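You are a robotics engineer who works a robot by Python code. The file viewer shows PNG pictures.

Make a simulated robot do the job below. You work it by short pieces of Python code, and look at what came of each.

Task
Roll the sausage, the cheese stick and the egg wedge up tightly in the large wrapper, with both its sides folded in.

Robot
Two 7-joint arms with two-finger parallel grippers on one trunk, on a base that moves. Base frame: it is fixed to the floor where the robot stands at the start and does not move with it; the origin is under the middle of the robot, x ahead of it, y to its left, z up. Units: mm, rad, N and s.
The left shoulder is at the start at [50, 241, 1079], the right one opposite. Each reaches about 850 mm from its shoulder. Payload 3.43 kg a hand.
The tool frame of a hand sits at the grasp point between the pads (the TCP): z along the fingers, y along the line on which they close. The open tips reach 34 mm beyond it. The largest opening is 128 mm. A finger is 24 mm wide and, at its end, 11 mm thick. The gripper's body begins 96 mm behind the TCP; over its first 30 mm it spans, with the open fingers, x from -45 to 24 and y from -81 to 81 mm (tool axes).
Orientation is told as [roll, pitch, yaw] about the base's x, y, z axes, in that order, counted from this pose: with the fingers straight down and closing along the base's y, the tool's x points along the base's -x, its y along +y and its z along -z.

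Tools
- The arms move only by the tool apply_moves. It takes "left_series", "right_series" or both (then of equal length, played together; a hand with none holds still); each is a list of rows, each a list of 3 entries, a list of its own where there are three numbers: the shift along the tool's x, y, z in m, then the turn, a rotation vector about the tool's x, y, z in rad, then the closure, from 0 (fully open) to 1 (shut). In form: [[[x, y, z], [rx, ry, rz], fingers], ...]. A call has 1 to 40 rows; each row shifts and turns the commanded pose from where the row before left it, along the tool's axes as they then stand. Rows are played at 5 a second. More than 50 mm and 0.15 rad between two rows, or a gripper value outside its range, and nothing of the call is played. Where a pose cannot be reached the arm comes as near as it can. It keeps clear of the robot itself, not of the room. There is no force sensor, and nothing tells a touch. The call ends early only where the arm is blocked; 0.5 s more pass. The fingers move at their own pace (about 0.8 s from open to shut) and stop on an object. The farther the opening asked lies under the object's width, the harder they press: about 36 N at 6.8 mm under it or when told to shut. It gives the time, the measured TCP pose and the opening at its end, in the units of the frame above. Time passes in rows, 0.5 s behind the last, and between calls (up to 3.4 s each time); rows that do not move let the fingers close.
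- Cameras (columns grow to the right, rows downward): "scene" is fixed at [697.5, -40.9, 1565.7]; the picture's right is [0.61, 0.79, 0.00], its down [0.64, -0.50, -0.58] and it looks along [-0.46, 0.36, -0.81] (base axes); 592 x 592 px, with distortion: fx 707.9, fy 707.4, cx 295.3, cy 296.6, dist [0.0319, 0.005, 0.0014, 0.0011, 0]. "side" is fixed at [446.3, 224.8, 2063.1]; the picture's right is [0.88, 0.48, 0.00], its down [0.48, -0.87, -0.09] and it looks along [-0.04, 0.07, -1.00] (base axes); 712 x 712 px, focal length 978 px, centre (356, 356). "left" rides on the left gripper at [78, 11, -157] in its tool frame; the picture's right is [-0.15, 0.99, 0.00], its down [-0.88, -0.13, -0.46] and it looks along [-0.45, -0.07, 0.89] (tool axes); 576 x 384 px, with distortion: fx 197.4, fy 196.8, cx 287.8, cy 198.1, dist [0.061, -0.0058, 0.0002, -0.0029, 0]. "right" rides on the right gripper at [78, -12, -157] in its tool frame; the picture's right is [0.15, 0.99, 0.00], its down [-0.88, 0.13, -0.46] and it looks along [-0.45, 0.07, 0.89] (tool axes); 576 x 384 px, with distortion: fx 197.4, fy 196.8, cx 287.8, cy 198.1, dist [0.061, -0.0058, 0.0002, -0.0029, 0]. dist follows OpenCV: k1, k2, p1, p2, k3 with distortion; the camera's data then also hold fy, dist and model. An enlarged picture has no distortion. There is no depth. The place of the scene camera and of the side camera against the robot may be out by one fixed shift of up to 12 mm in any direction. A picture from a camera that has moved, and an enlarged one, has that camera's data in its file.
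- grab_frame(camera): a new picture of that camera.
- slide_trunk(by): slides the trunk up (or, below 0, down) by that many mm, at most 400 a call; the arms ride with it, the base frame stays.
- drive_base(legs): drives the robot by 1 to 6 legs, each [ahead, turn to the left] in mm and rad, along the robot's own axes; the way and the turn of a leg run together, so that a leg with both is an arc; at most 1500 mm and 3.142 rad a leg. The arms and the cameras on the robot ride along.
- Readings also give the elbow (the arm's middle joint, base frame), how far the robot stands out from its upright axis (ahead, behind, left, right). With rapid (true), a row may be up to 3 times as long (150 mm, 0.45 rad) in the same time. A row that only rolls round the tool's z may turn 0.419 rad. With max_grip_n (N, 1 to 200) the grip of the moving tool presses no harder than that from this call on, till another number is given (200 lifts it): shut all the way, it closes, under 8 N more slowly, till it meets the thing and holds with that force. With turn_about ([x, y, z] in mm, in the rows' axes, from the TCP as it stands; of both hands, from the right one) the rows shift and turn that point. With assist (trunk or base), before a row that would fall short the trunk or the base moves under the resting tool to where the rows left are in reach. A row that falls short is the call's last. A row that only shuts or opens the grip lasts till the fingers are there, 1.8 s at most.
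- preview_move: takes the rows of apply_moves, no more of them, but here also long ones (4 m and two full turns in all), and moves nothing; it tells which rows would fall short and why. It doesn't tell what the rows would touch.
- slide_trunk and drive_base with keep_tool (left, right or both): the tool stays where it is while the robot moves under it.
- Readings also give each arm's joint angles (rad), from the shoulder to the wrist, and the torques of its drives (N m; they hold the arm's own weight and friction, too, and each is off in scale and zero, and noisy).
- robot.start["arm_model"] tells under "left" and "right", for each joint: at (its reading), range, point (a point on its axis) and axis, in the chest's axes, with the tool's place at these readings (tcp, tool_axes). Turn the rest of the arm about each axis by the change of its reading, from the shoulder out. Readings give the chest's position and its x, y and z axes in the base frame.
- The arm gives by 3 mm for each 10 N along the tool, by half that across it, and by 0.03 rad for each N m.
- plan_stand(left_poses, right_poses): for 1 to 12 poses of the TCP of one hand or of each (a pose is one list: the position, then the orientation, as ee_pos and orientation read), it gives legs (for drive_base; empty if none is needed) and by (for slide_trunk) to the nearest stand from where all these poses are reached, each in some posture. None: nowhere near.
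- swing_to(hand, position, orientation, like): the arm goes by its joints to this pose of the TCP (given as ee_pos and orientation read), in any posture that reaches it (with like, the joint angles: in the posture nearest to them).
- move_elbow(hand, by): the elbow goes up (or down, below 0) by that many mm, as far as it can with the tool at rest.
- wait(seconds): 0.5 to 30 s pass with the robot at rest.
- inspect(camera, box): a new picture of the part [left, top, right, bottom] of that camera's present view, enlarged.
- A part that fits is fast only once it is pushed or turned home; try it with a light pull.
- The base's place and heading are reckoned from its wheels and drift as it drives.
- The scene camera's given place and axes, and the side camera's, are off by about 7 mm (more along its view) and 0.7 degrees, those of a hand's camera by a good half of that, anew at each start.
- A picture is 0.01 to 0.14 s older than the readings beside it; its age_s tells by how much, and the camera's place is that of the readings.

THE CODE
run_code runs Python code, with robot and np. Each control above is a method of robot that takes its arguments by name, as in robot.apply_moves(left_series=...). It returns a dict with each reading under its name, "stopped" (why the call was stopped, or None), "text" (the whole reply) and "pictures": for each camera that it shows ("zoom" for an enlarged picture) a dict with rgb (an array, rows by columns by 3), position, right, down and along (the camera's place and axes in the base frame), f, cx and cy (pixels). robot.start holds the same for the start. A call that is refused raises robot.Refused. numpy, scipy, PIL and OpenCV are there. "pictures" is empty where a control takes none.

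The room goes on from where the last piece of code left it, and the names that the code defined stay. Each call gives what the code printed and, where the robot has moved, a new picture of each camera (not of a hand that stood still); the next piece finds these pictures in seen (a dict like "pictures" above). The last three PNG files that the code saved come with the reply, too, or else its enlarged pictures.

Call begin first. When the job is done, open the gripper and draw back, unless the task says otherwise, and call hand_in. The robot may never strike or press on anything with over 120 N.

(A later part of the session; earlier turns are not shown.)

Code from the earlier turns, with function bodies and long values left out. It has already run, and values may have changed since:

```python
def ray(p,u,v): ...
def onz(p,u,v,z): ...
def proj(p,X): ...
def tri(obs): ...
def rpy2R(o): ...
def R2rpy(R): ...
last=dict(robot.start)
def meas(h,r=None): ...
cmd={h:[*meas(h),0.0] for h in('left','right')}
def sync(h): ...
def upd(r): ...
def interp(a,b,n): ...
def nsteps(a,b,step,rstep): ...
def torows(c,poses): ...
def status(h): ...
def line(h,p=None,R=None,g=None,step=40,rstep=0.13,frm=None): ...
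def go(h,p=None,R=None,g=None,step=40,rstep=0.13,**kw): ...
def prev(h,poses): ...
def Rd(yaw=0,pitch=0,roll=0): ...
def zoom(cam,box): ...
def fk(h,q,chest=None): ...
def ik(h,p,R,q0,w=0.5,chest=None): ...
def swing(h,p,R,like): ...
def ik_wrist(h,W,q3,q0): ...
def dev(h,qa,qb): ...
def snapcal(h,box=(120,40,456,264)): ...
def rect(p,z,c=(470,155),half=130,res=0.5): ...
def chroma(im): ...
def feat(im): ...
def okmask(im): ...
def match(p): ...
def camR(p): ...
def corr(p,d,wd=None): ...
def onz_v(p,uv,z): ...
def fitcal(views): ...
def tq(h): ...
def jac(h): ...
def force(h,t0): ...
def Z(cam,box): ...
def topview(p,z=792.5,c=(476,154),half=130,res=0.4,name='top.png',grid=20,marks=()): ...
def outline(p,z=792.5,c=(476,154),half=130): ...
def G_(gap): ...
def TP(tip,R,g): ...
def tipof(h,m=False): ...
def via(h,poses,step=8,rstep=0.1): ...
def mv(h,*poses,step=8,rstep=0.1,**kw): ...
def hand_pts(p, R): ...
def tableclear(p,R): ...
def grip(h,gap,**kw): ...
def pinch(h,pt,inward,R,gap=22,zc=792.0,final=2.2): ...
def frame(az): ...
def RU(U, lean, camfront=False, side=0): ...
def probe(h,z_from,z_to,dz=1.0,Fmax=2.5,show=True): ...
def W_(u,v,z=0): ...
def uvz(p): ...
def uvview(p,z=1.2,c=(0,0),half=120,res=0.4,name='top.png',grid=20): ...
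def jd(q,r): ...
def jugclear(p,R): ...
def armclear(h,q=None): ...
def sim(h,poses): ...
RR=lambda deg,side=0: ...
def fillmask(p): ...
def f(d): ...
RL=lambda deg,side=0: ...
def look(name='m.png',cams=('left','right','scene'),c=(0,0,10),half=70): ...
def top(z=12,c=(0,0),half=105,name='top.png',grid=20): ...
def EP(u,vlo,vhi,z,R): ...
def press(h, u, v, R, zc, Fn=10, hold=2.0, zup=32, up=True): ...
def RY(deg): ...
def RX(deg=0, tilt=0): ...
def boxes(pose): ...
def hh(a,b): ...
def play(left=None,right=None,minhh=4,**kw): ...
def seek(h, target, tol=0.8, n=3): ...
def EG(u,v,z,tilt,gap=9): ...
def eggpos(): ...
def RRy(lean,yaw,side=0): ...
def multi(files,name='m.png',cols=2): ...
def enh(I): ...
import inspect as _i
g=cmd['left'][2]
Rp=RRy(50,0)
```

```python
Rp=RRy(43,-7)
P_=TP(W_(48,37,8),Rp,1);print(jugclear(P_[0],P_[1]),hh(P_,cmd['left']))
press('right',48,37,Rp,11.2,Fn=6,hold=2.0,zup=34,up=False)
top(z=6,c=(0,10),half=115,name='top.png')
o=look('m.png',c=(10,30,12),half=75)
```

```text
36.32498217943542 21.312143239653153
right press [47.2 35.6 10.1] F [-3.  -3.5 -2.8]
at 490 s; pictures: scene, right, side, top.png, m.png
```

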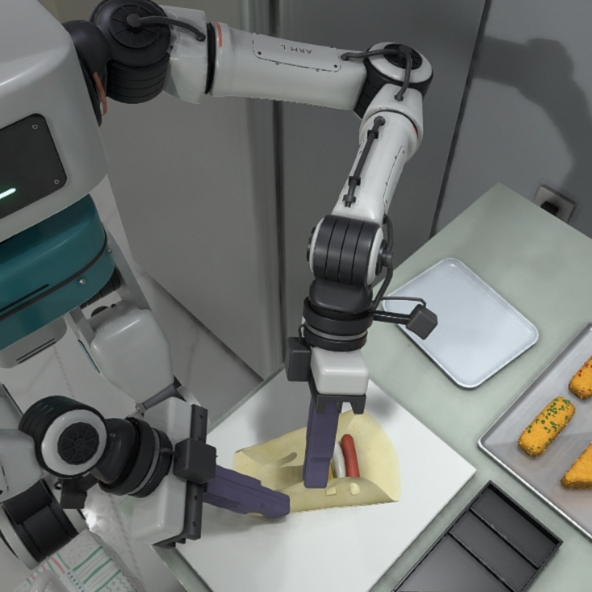

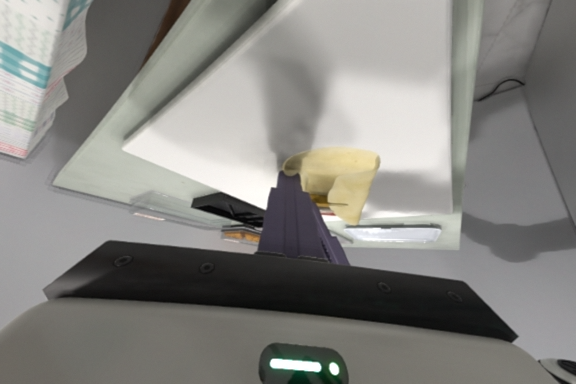

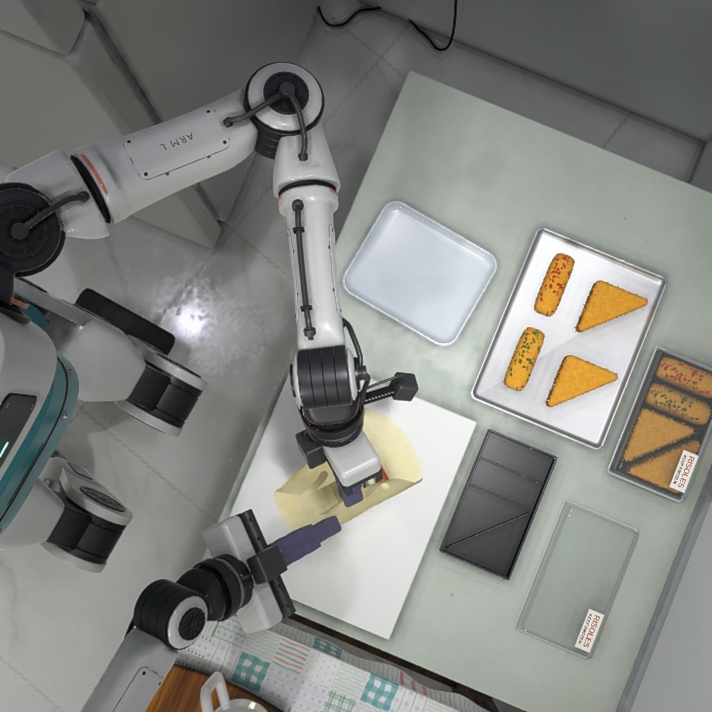

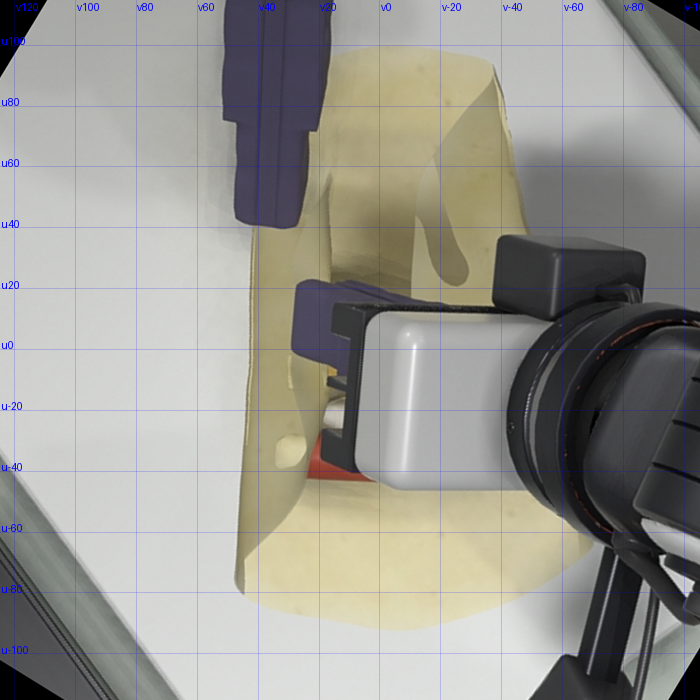

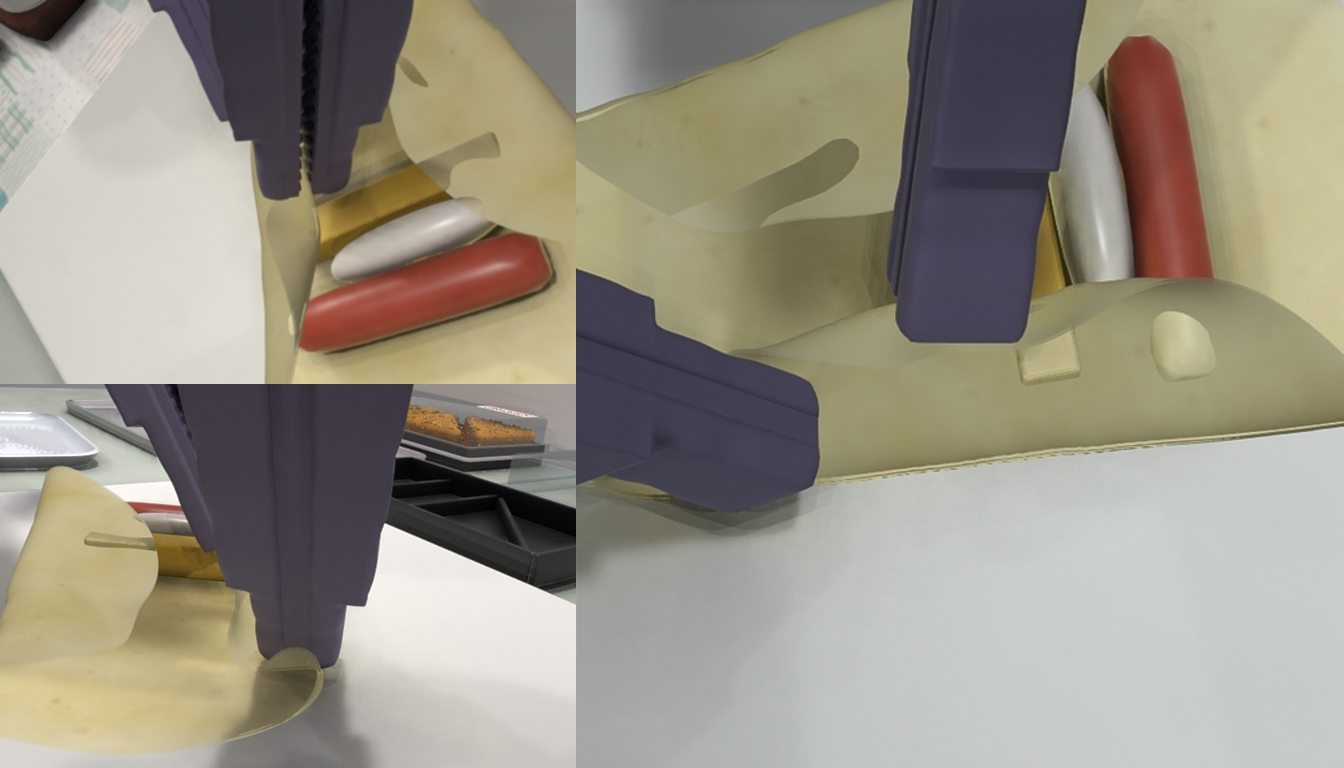

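```python
R=cmd['left'][1]
t=uvz(tipof('left'))
mv('left',TP(W_(10,14,22),R,g),step=3,quiet=True)
play(left=[TP(W_(10,14-(x-2)/2*0.8,22),R,G_(x)) for x in (6,10,14,14)],quiet=True)
mv('left',TP(W_(10,-8,50),R,G_(14)),step=5,quiet=True)
mv('left',TP(W_(-65,0,60),RL(-40),G_(128)),step=15,quiet=True)
top(z=6,c=(0,0),half=115,name='top.png')
o=look('m.png',c=(-15,0,10),half=80)
```

```text
at 496 s; pictures: scene, left, side, top.png, m.png
```

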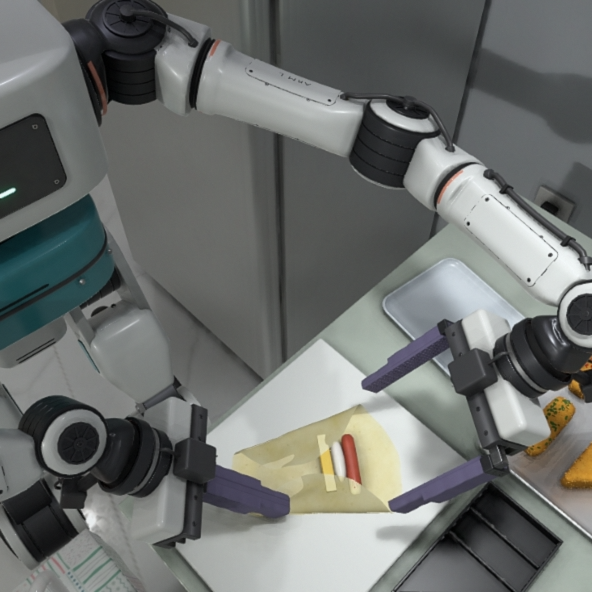

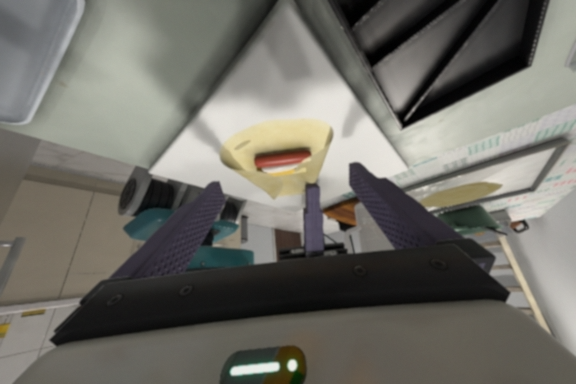

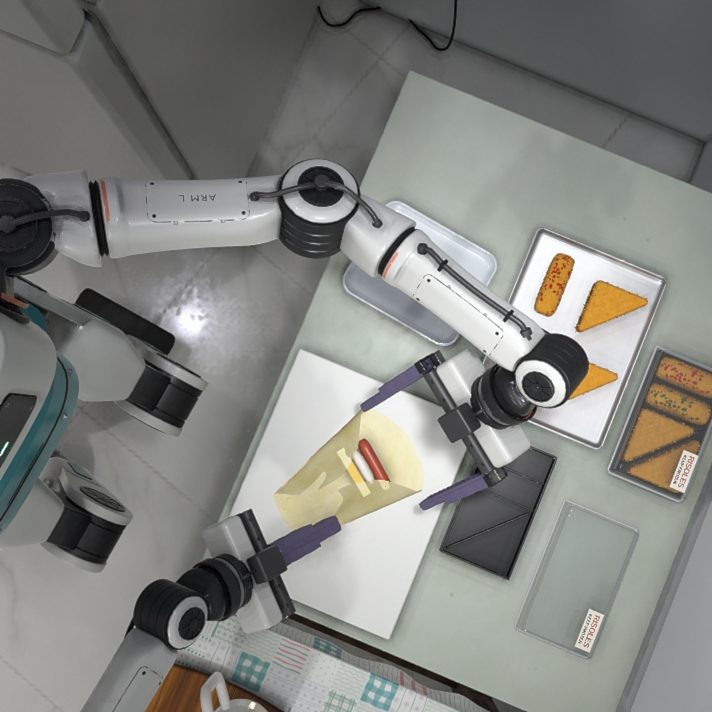

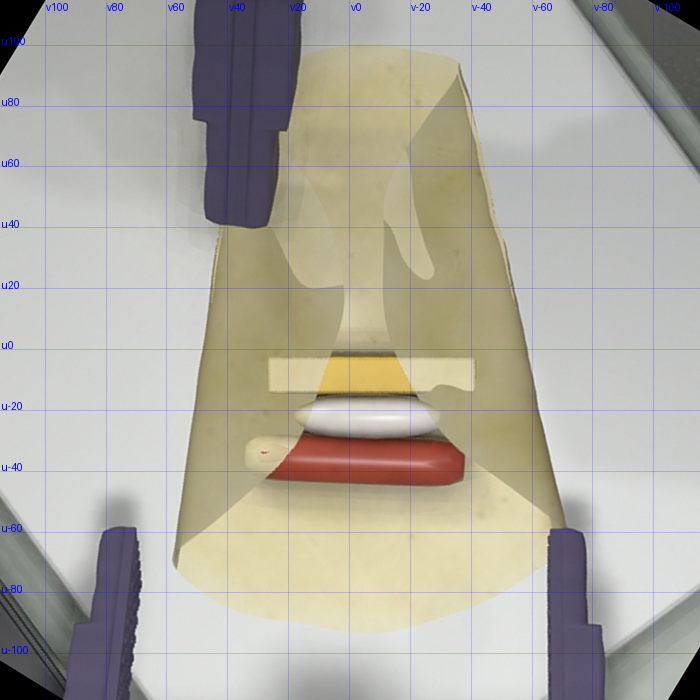

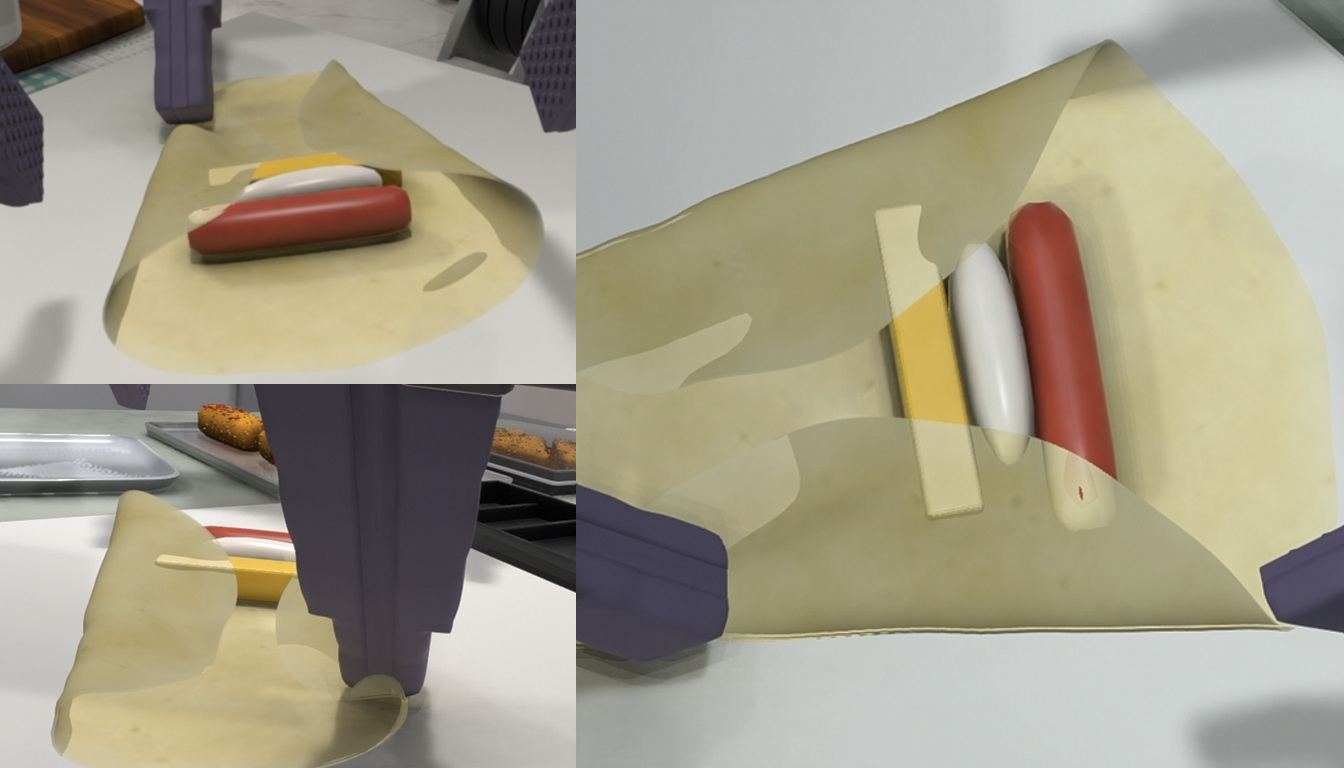

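```python
R=RL(-15)
mv('left',TP(W_(-35,-7,45),R,0),step=12,quiet=True)
seek('left',(-35,-7,34))
off=uvz(tipof('left'))-np.array([-35,-7,34]);print(off)
o=look('m0.png',cams=('left','scene'),c=(-35,-7,10),half=85)
mv('left',TP(W_(*(np.array([-35,-7,6])+off)),R,0),step=4,quiet=True)
print(uvz(tipof('left',True)))
o=look('m.png',c=(-35,-7,10),half=85)
```

```text
left tip [-37.1  -6.4  32.7] cmd [-35.3  -7.   35.2]
[-0.29926287 -0.01436976  1.18160775]
[-35.84503692  -6.60432191   6.77811416]
at 501 s; pictures: scene, left, side, m0.png, m.png
```

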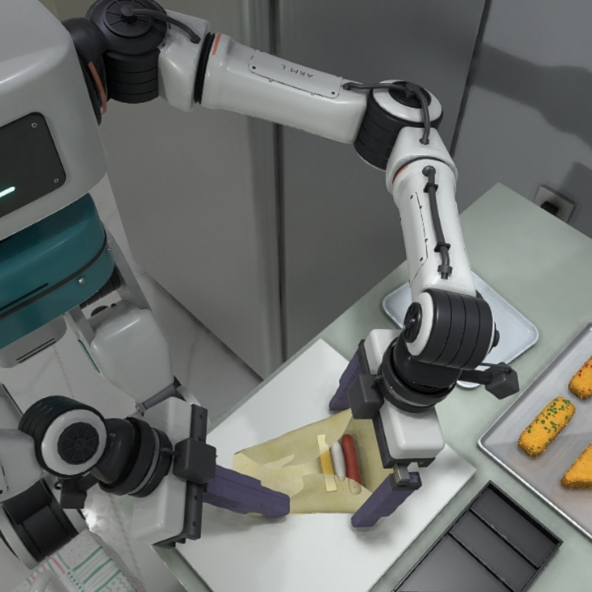

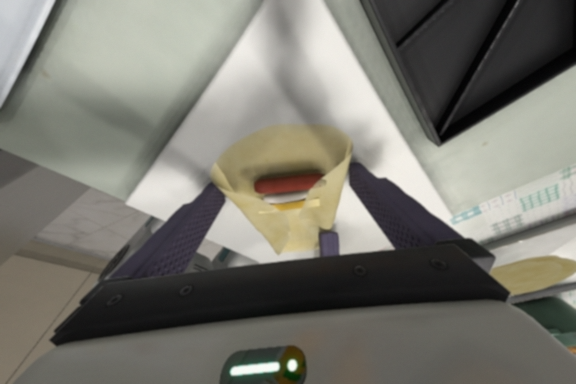

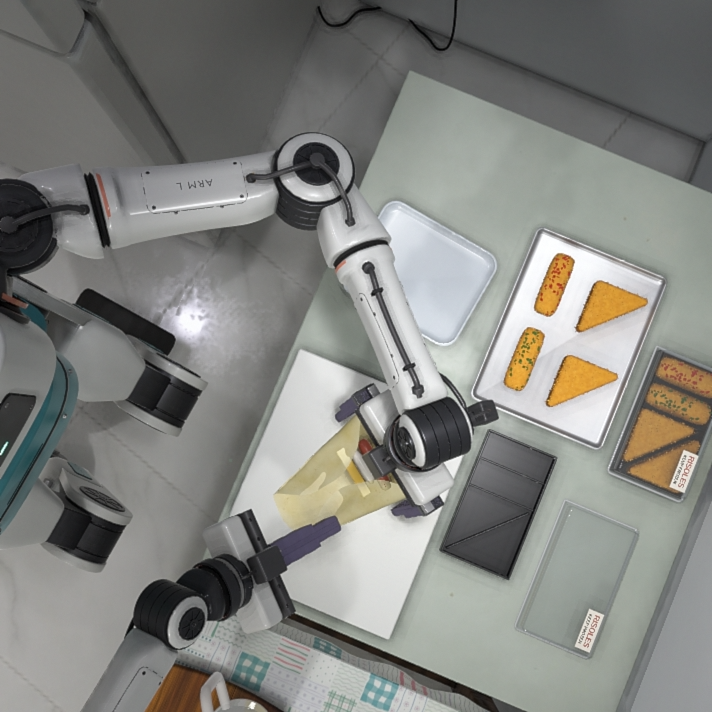

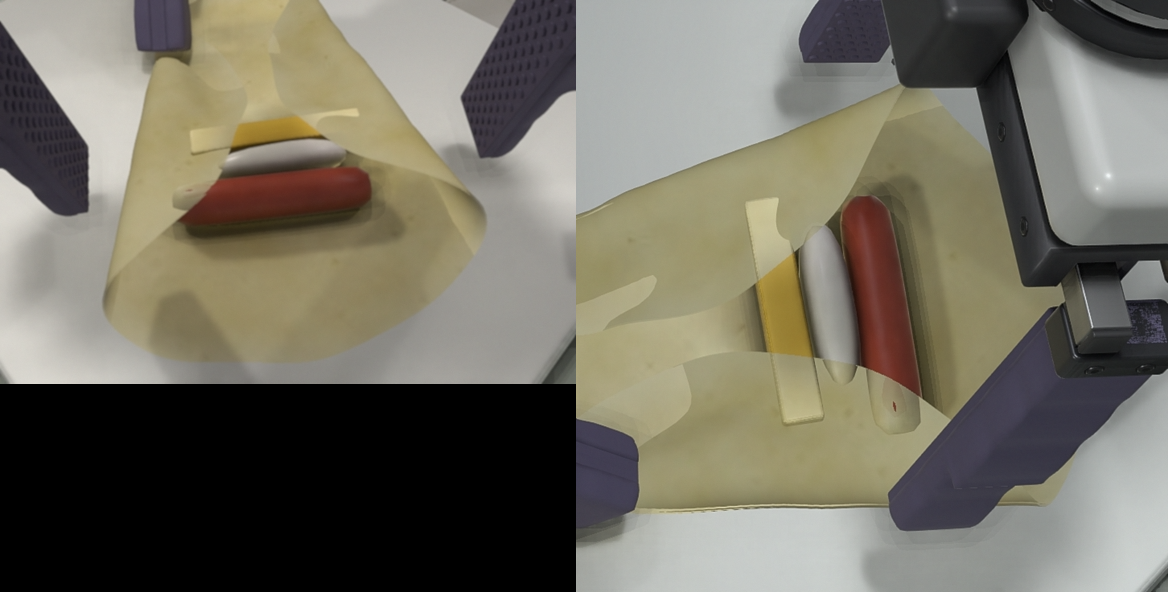

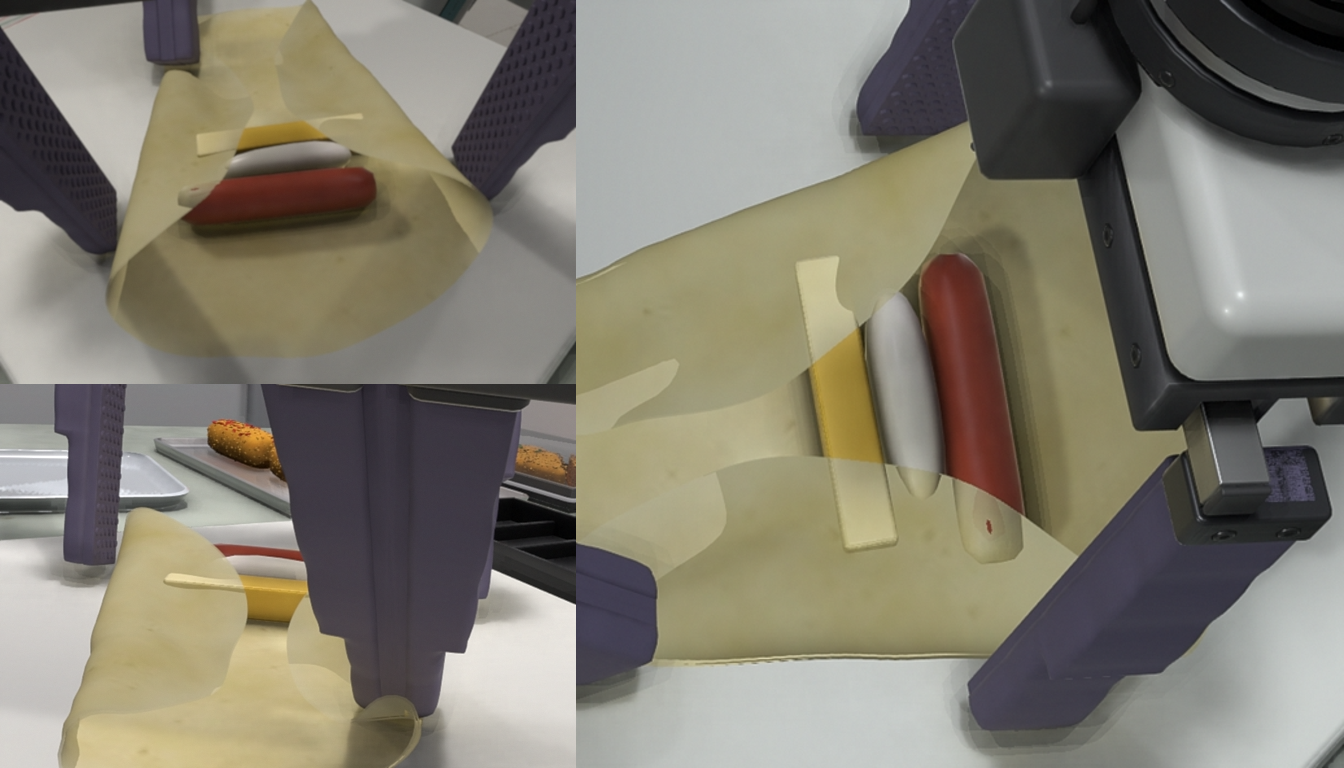

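```python
t=uvz(tipof('left'))
def squeeze_path(u,keys,R,n=6):
    out=[]
    for (a,b) in zip(keys[:-1],keys[1:]):
        for i in range(n):
            k=np.array(a)+(np.array(b)-np.array(a))*(i+1)/n
            out.append(EP(u,k[0],k[1],k[2],R))
    return out
play(left=squeeze_path(t[0],[(-71,57,7),(-57,47,14)],R,n=7))
print(uvz(tipof('left',True)),last['left_finger_gap'])
o=look('m.png',c=(-35,-5,10),half=80)
```

```text
left pos [492.9 213.6 837. ] rpy [-0.002 -0.261 -2.092] gap 102.5 err [-1.4  0.2 -1.1] [0.002 0.001 0.002]
[-34.75438784  -6.39000442  12.85156361] 102.5
at 503 s; pictures: scene, left, side, m.png
```

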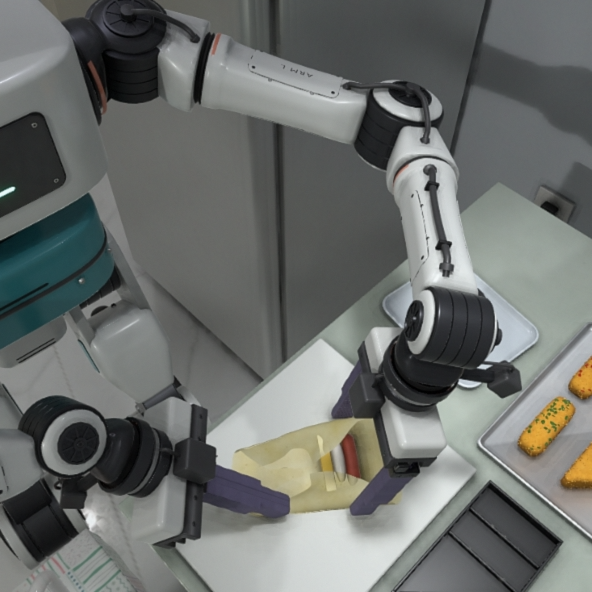

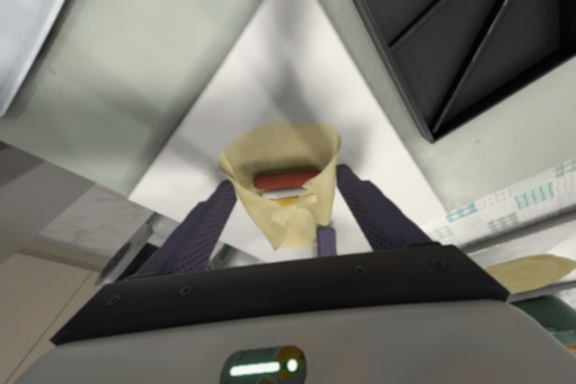

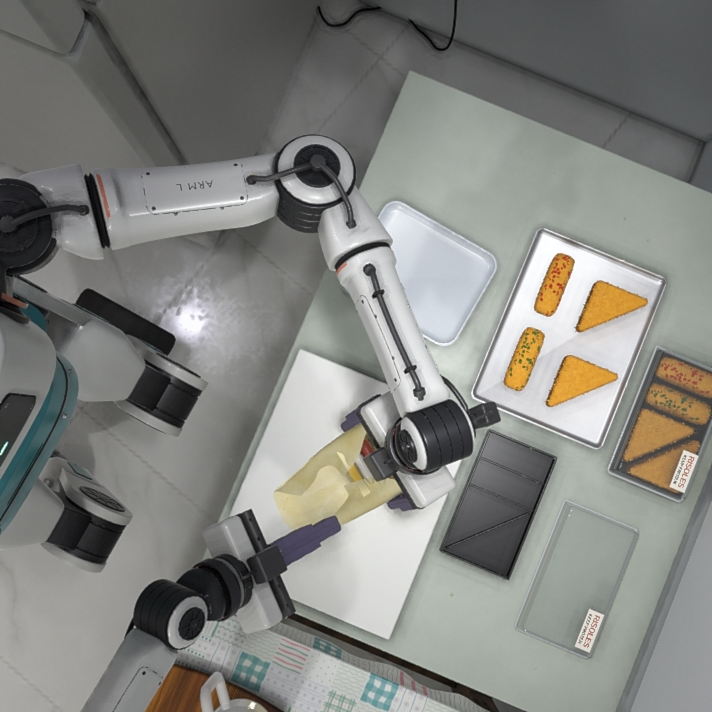

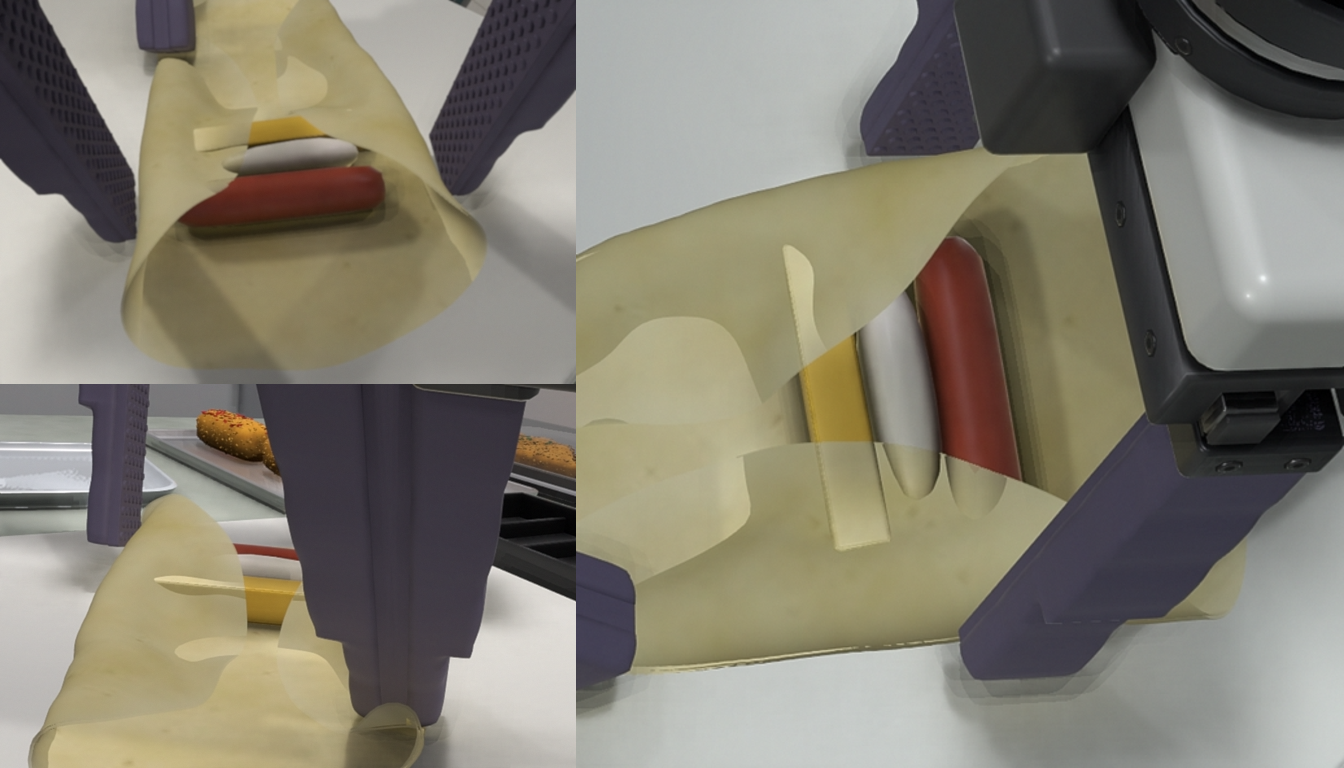

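```python
play(left=squeeze_path(t[0],[(-57,47,14),(-44.5,40,20)],R,n=7))
print(uvz(tipof('left',True)),last['left_finger_gap'])
o=look('m.png',c=(-25,-5,10),half=80)
```

```text
left pos [495.9 211.8 842. ] rpy [ 0.002 -0.26  -2.094] gap 83.1 err [-0.8 -0.2 -2.1] [ 0.001 -0.003  0.001]
[-34.72856018  -2.77348861  17.84280646] 83.1
at 506 s; pictures: scene, left, side, m.png
```

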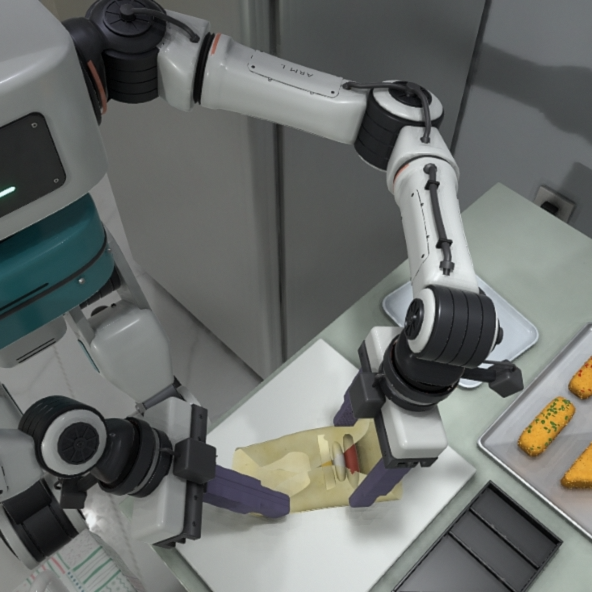

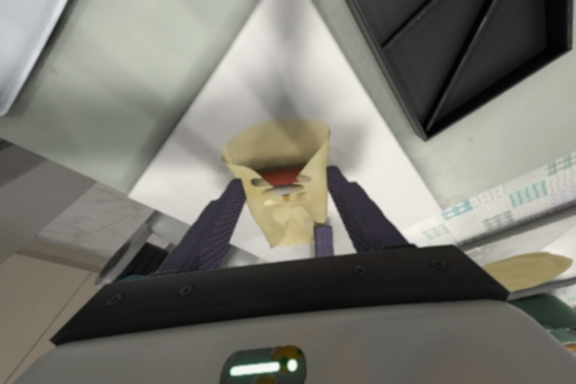

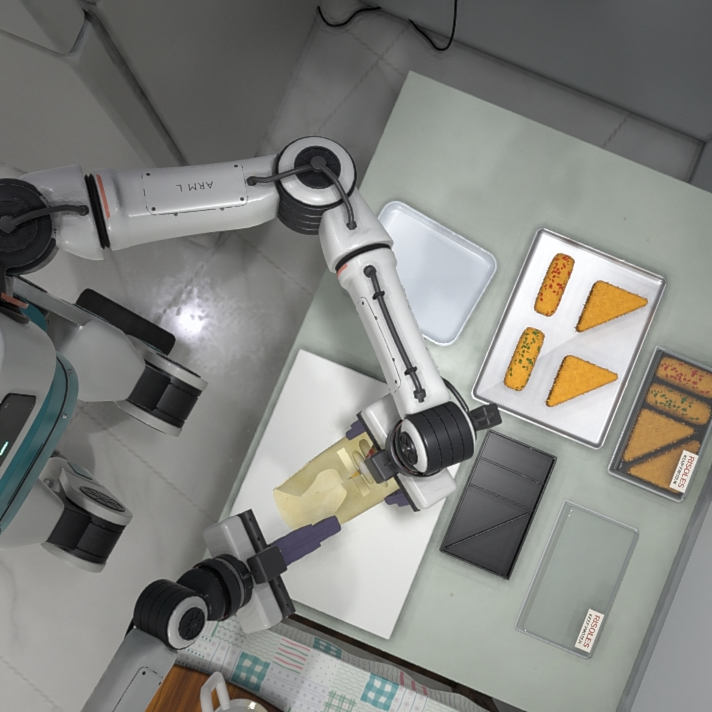

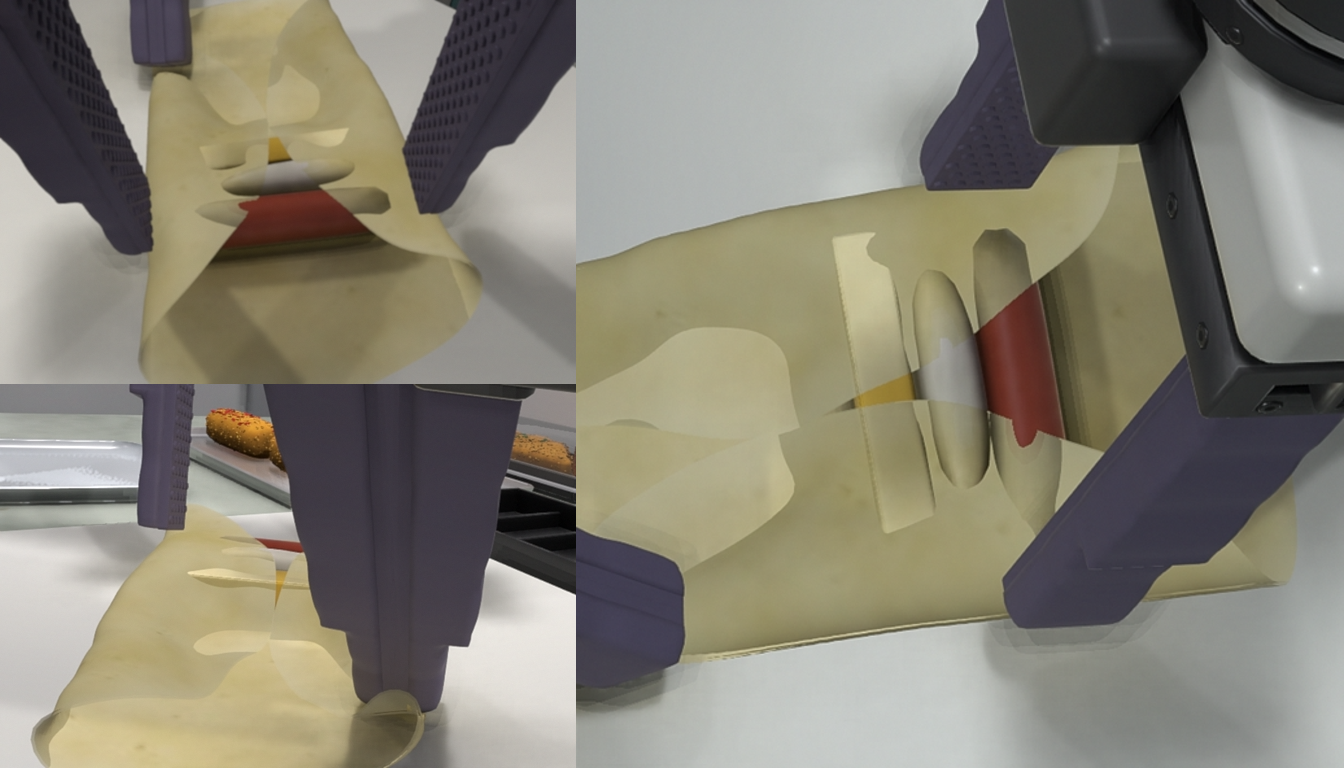

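```python
mv('right',TP(W_(48,37,24),Rp,1),step=4,quiet=True)
o=look('m0.png',cams=('right','scene'),c=(40,10,8),half=75)
Rp2=RRy(38,-10)
P_=TP(W_(66,31,8),Rp2,1);print(jugclear(P_[0],P_[1]),hh(P_,cmd['left']),sim('right',via('right',[P_]))[0])
press('right',66,31,Rp2,10.6,Fn=7,hold=2.0,zup=24,up=True)
mv('right',TP(W_(66,5,50),RRy(43,-5),1),step=8,quiet=True)
top(z=6,c=(0,0),half=115,name='top.png')
o=look('m.png',c=(20,0,10),half=85)
```

```text
34.86635519524269 43.746331842359076 48
right press [66.  28.7  9.6] F [-1.9 -2.9 -0.7]
at 517 s; pictures: scene, right, side, m0.png, top.png, m.png
```

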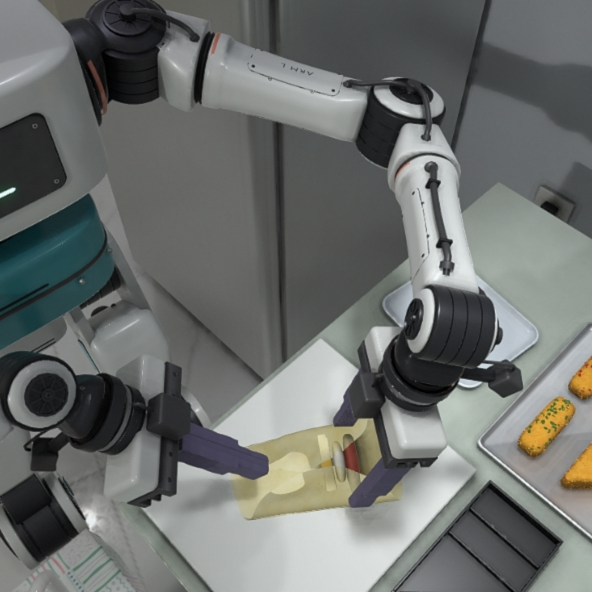

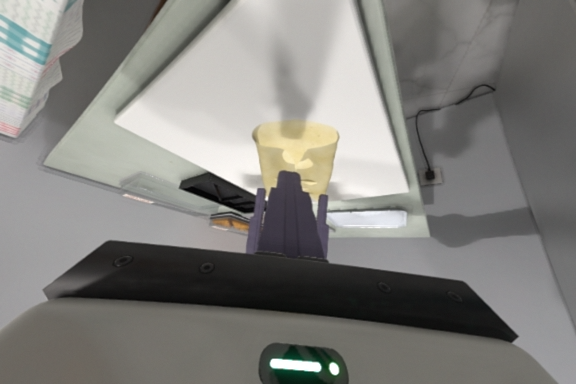

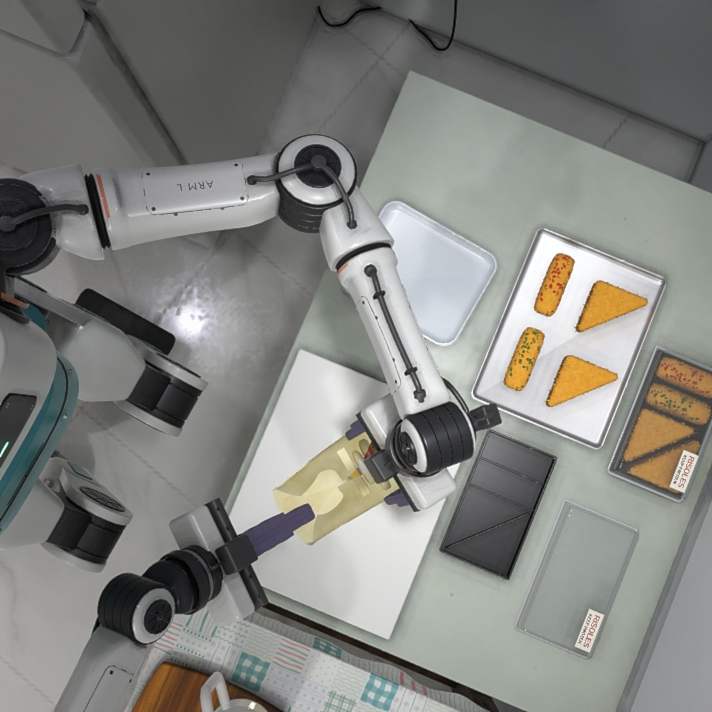

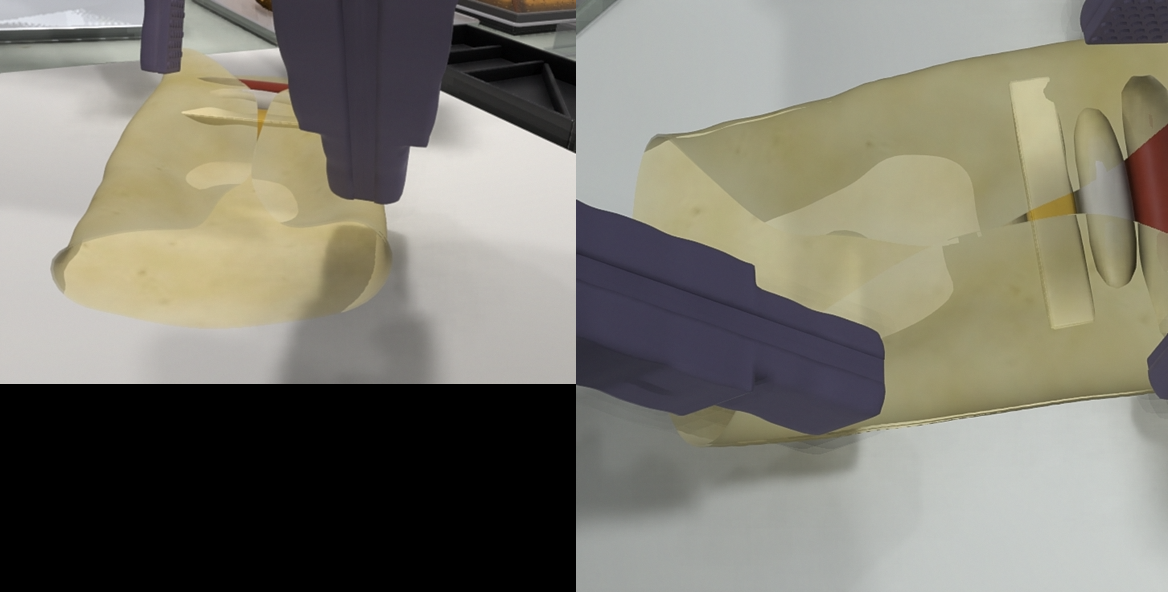

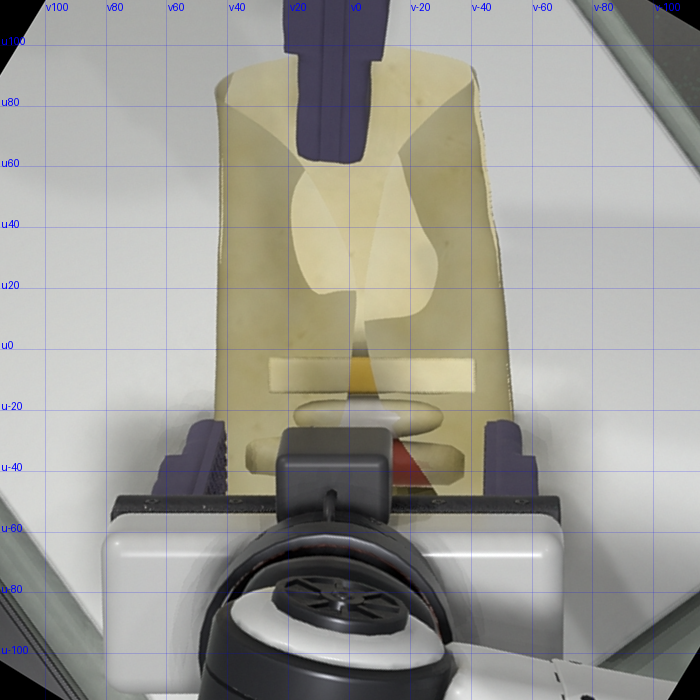

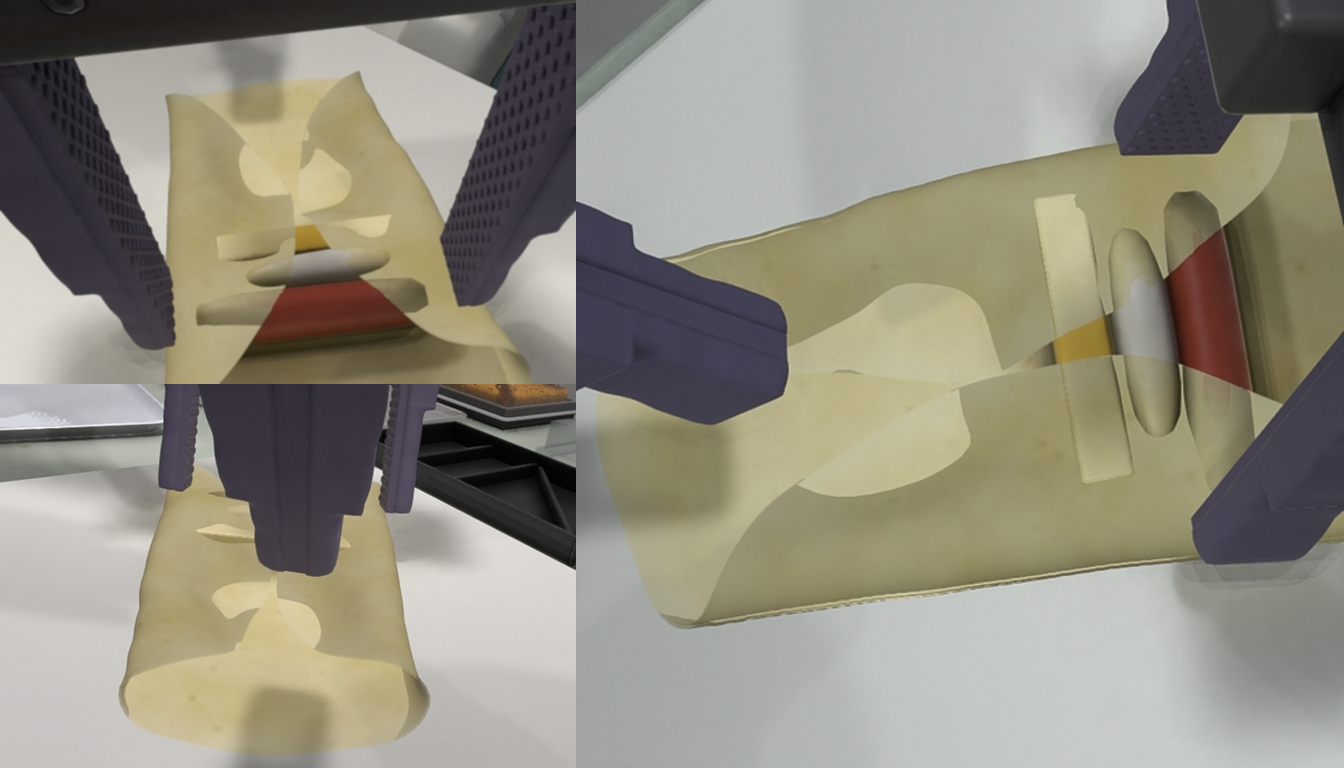

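```python
Rg=RRy(50,0)
p1=EP(10,-60,52,45,Rg);p2=EP(-8,-60,52,30,Rg);p3=EP(-9,-60,52,11,Rg)
for P_ in (p1,p2,p3): print(round(jugclear(P_[0],P_[1])),round(hh(P_,cmd['left']),1),sim('right',via('right',[P_]))[0])
mv('right',p1,step=10,quiet=True);grip('right',112)
mv('right',p2,step=6,quiet=True)
print(uvz(tipof('right',True)))
mv('right',p3,step=4,quiet=True,minhh=2)
print(uvz(tipof('right',True)),last['right_finger_gap'])
top(z=6,c=(0,0),half=115,name='top.png')
o=look('m.png',c=(-15,0,10),half=85)
```

```text
62 32.3 51
62 11.9 40
58 7.6 29
right gap 111.5
[-8.83286165 -4.39083922 29.57589739]
[-8.42647767 -3.64245497  9.77589739] 111.5
at 522 s; pictures: scene, right, side, top.png, m.png
```

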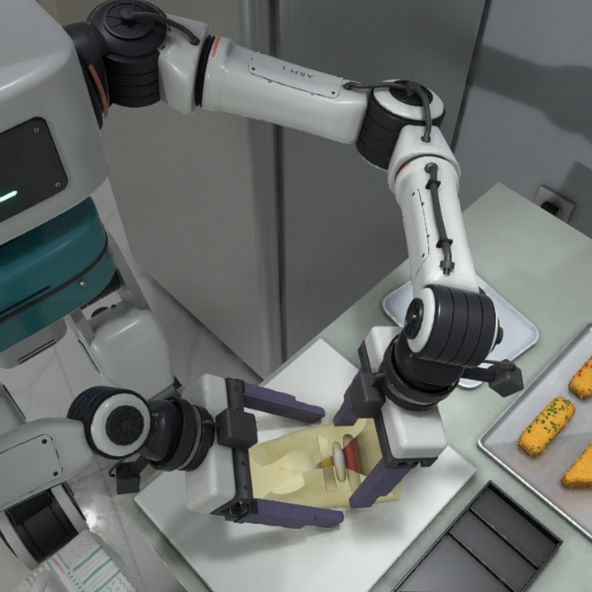

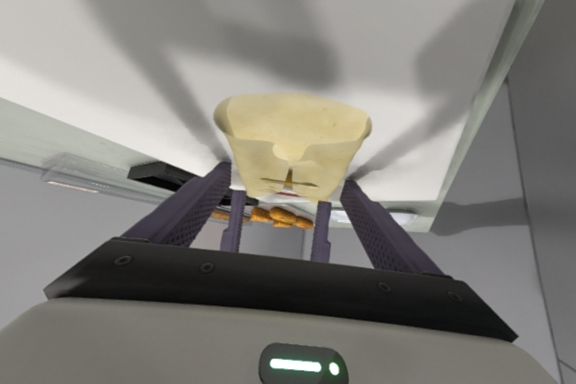

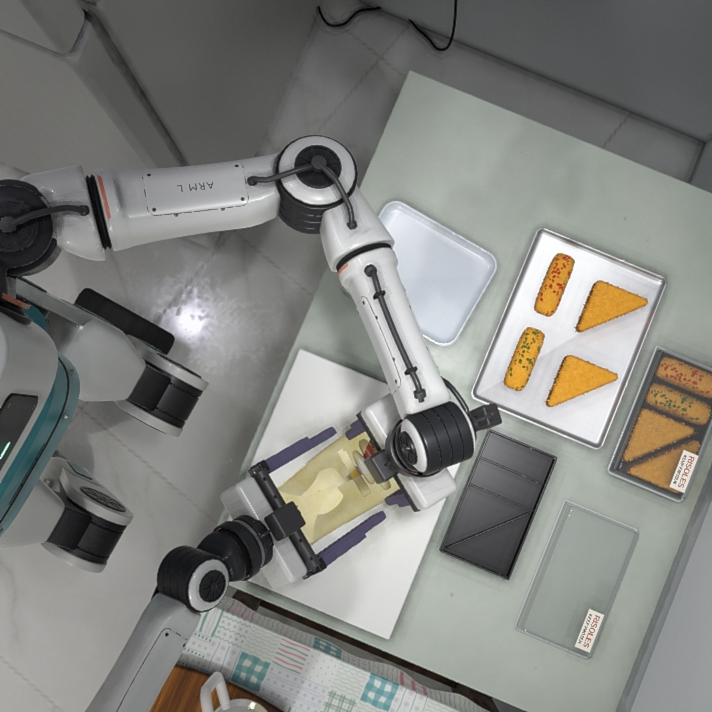

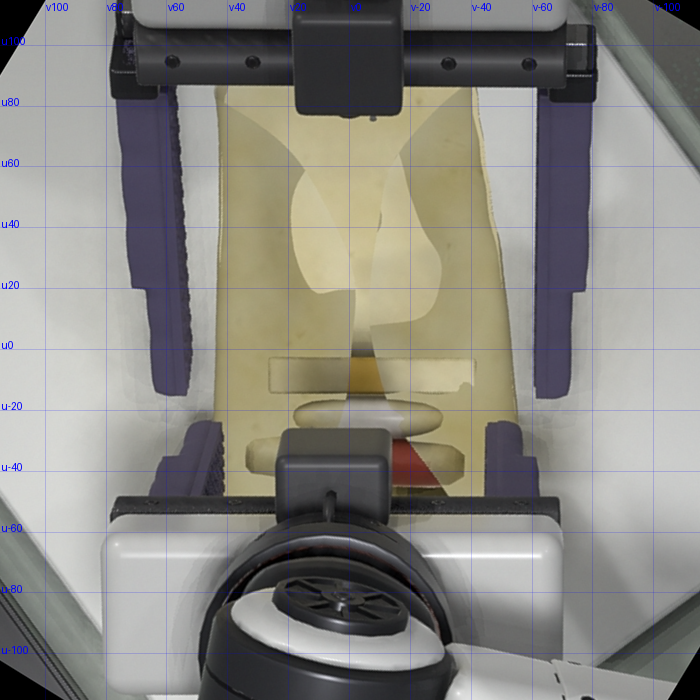

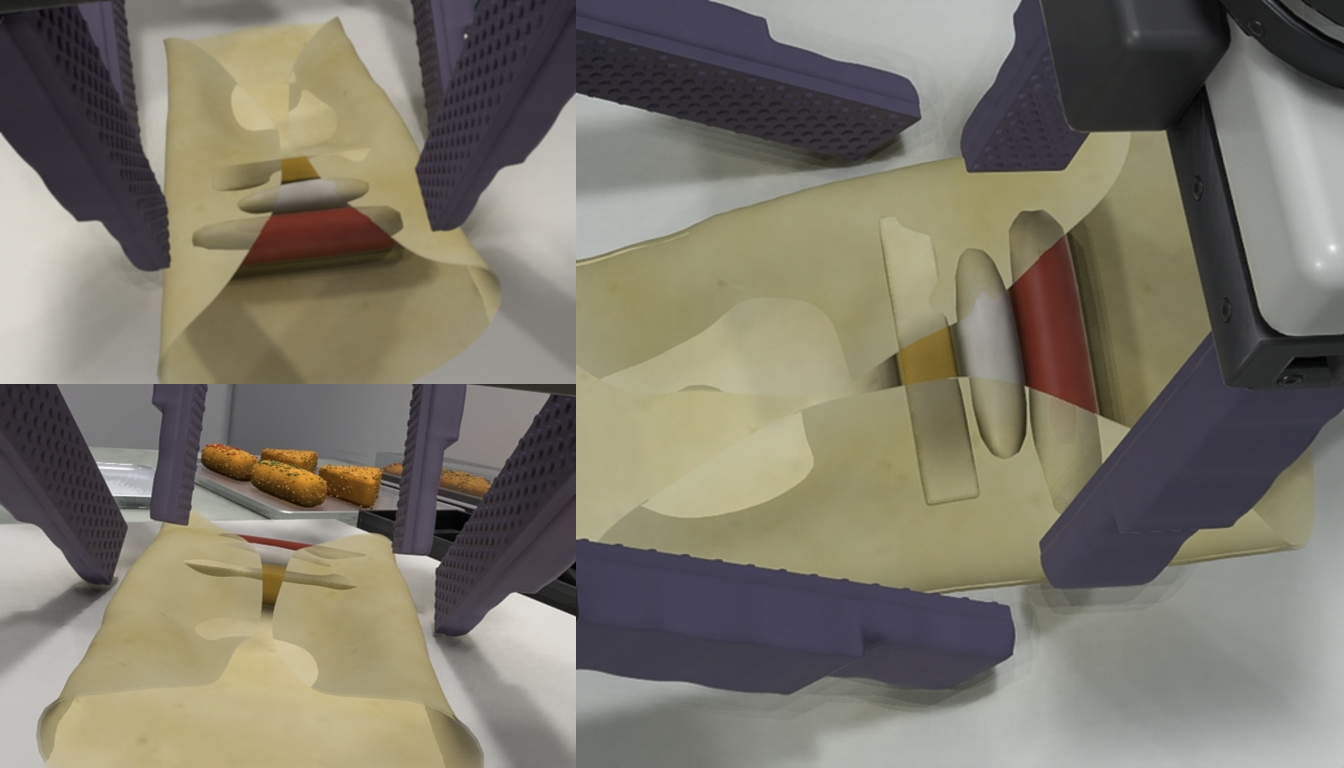

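```python
def sq(keys,R,n=6):
    out=[]
    for (a,b) in zip(keys[:-1],keys[1:]):
        for i in range(n):
            k=np.array(a,float)+(np.array(b)-np.array(a))*(i+1)/n
            out.append(EP(k[0],k[1],k[2],k[3],R))
    return out
play(right=sq([(-9,-60,52,11),(-10,-53,45,11)],Rg,3)+sq([(-10,-53,45,11),(-12,-43.5,36.5,16)],Rg,7),minhh=1)
print(uvz(tipof('right',True)),last['right_finger_gap'])
top(z=6,c=(0,0),half=115,name='top.png')
o=look('m.png',c=(-15,0,10),half=85)
```

```text
right pos [465.7 163.2 828.9] rpy [ 0.    -0.87   1.045] gap 78.8 err [-0.9  0.9 -0.3] [-0.002  0.001 -0.002]
[-12.2675404   -4.64180112  15.67589739] 78.8
at 525 s; pictures: scene, right, side, top.png, m.png
```

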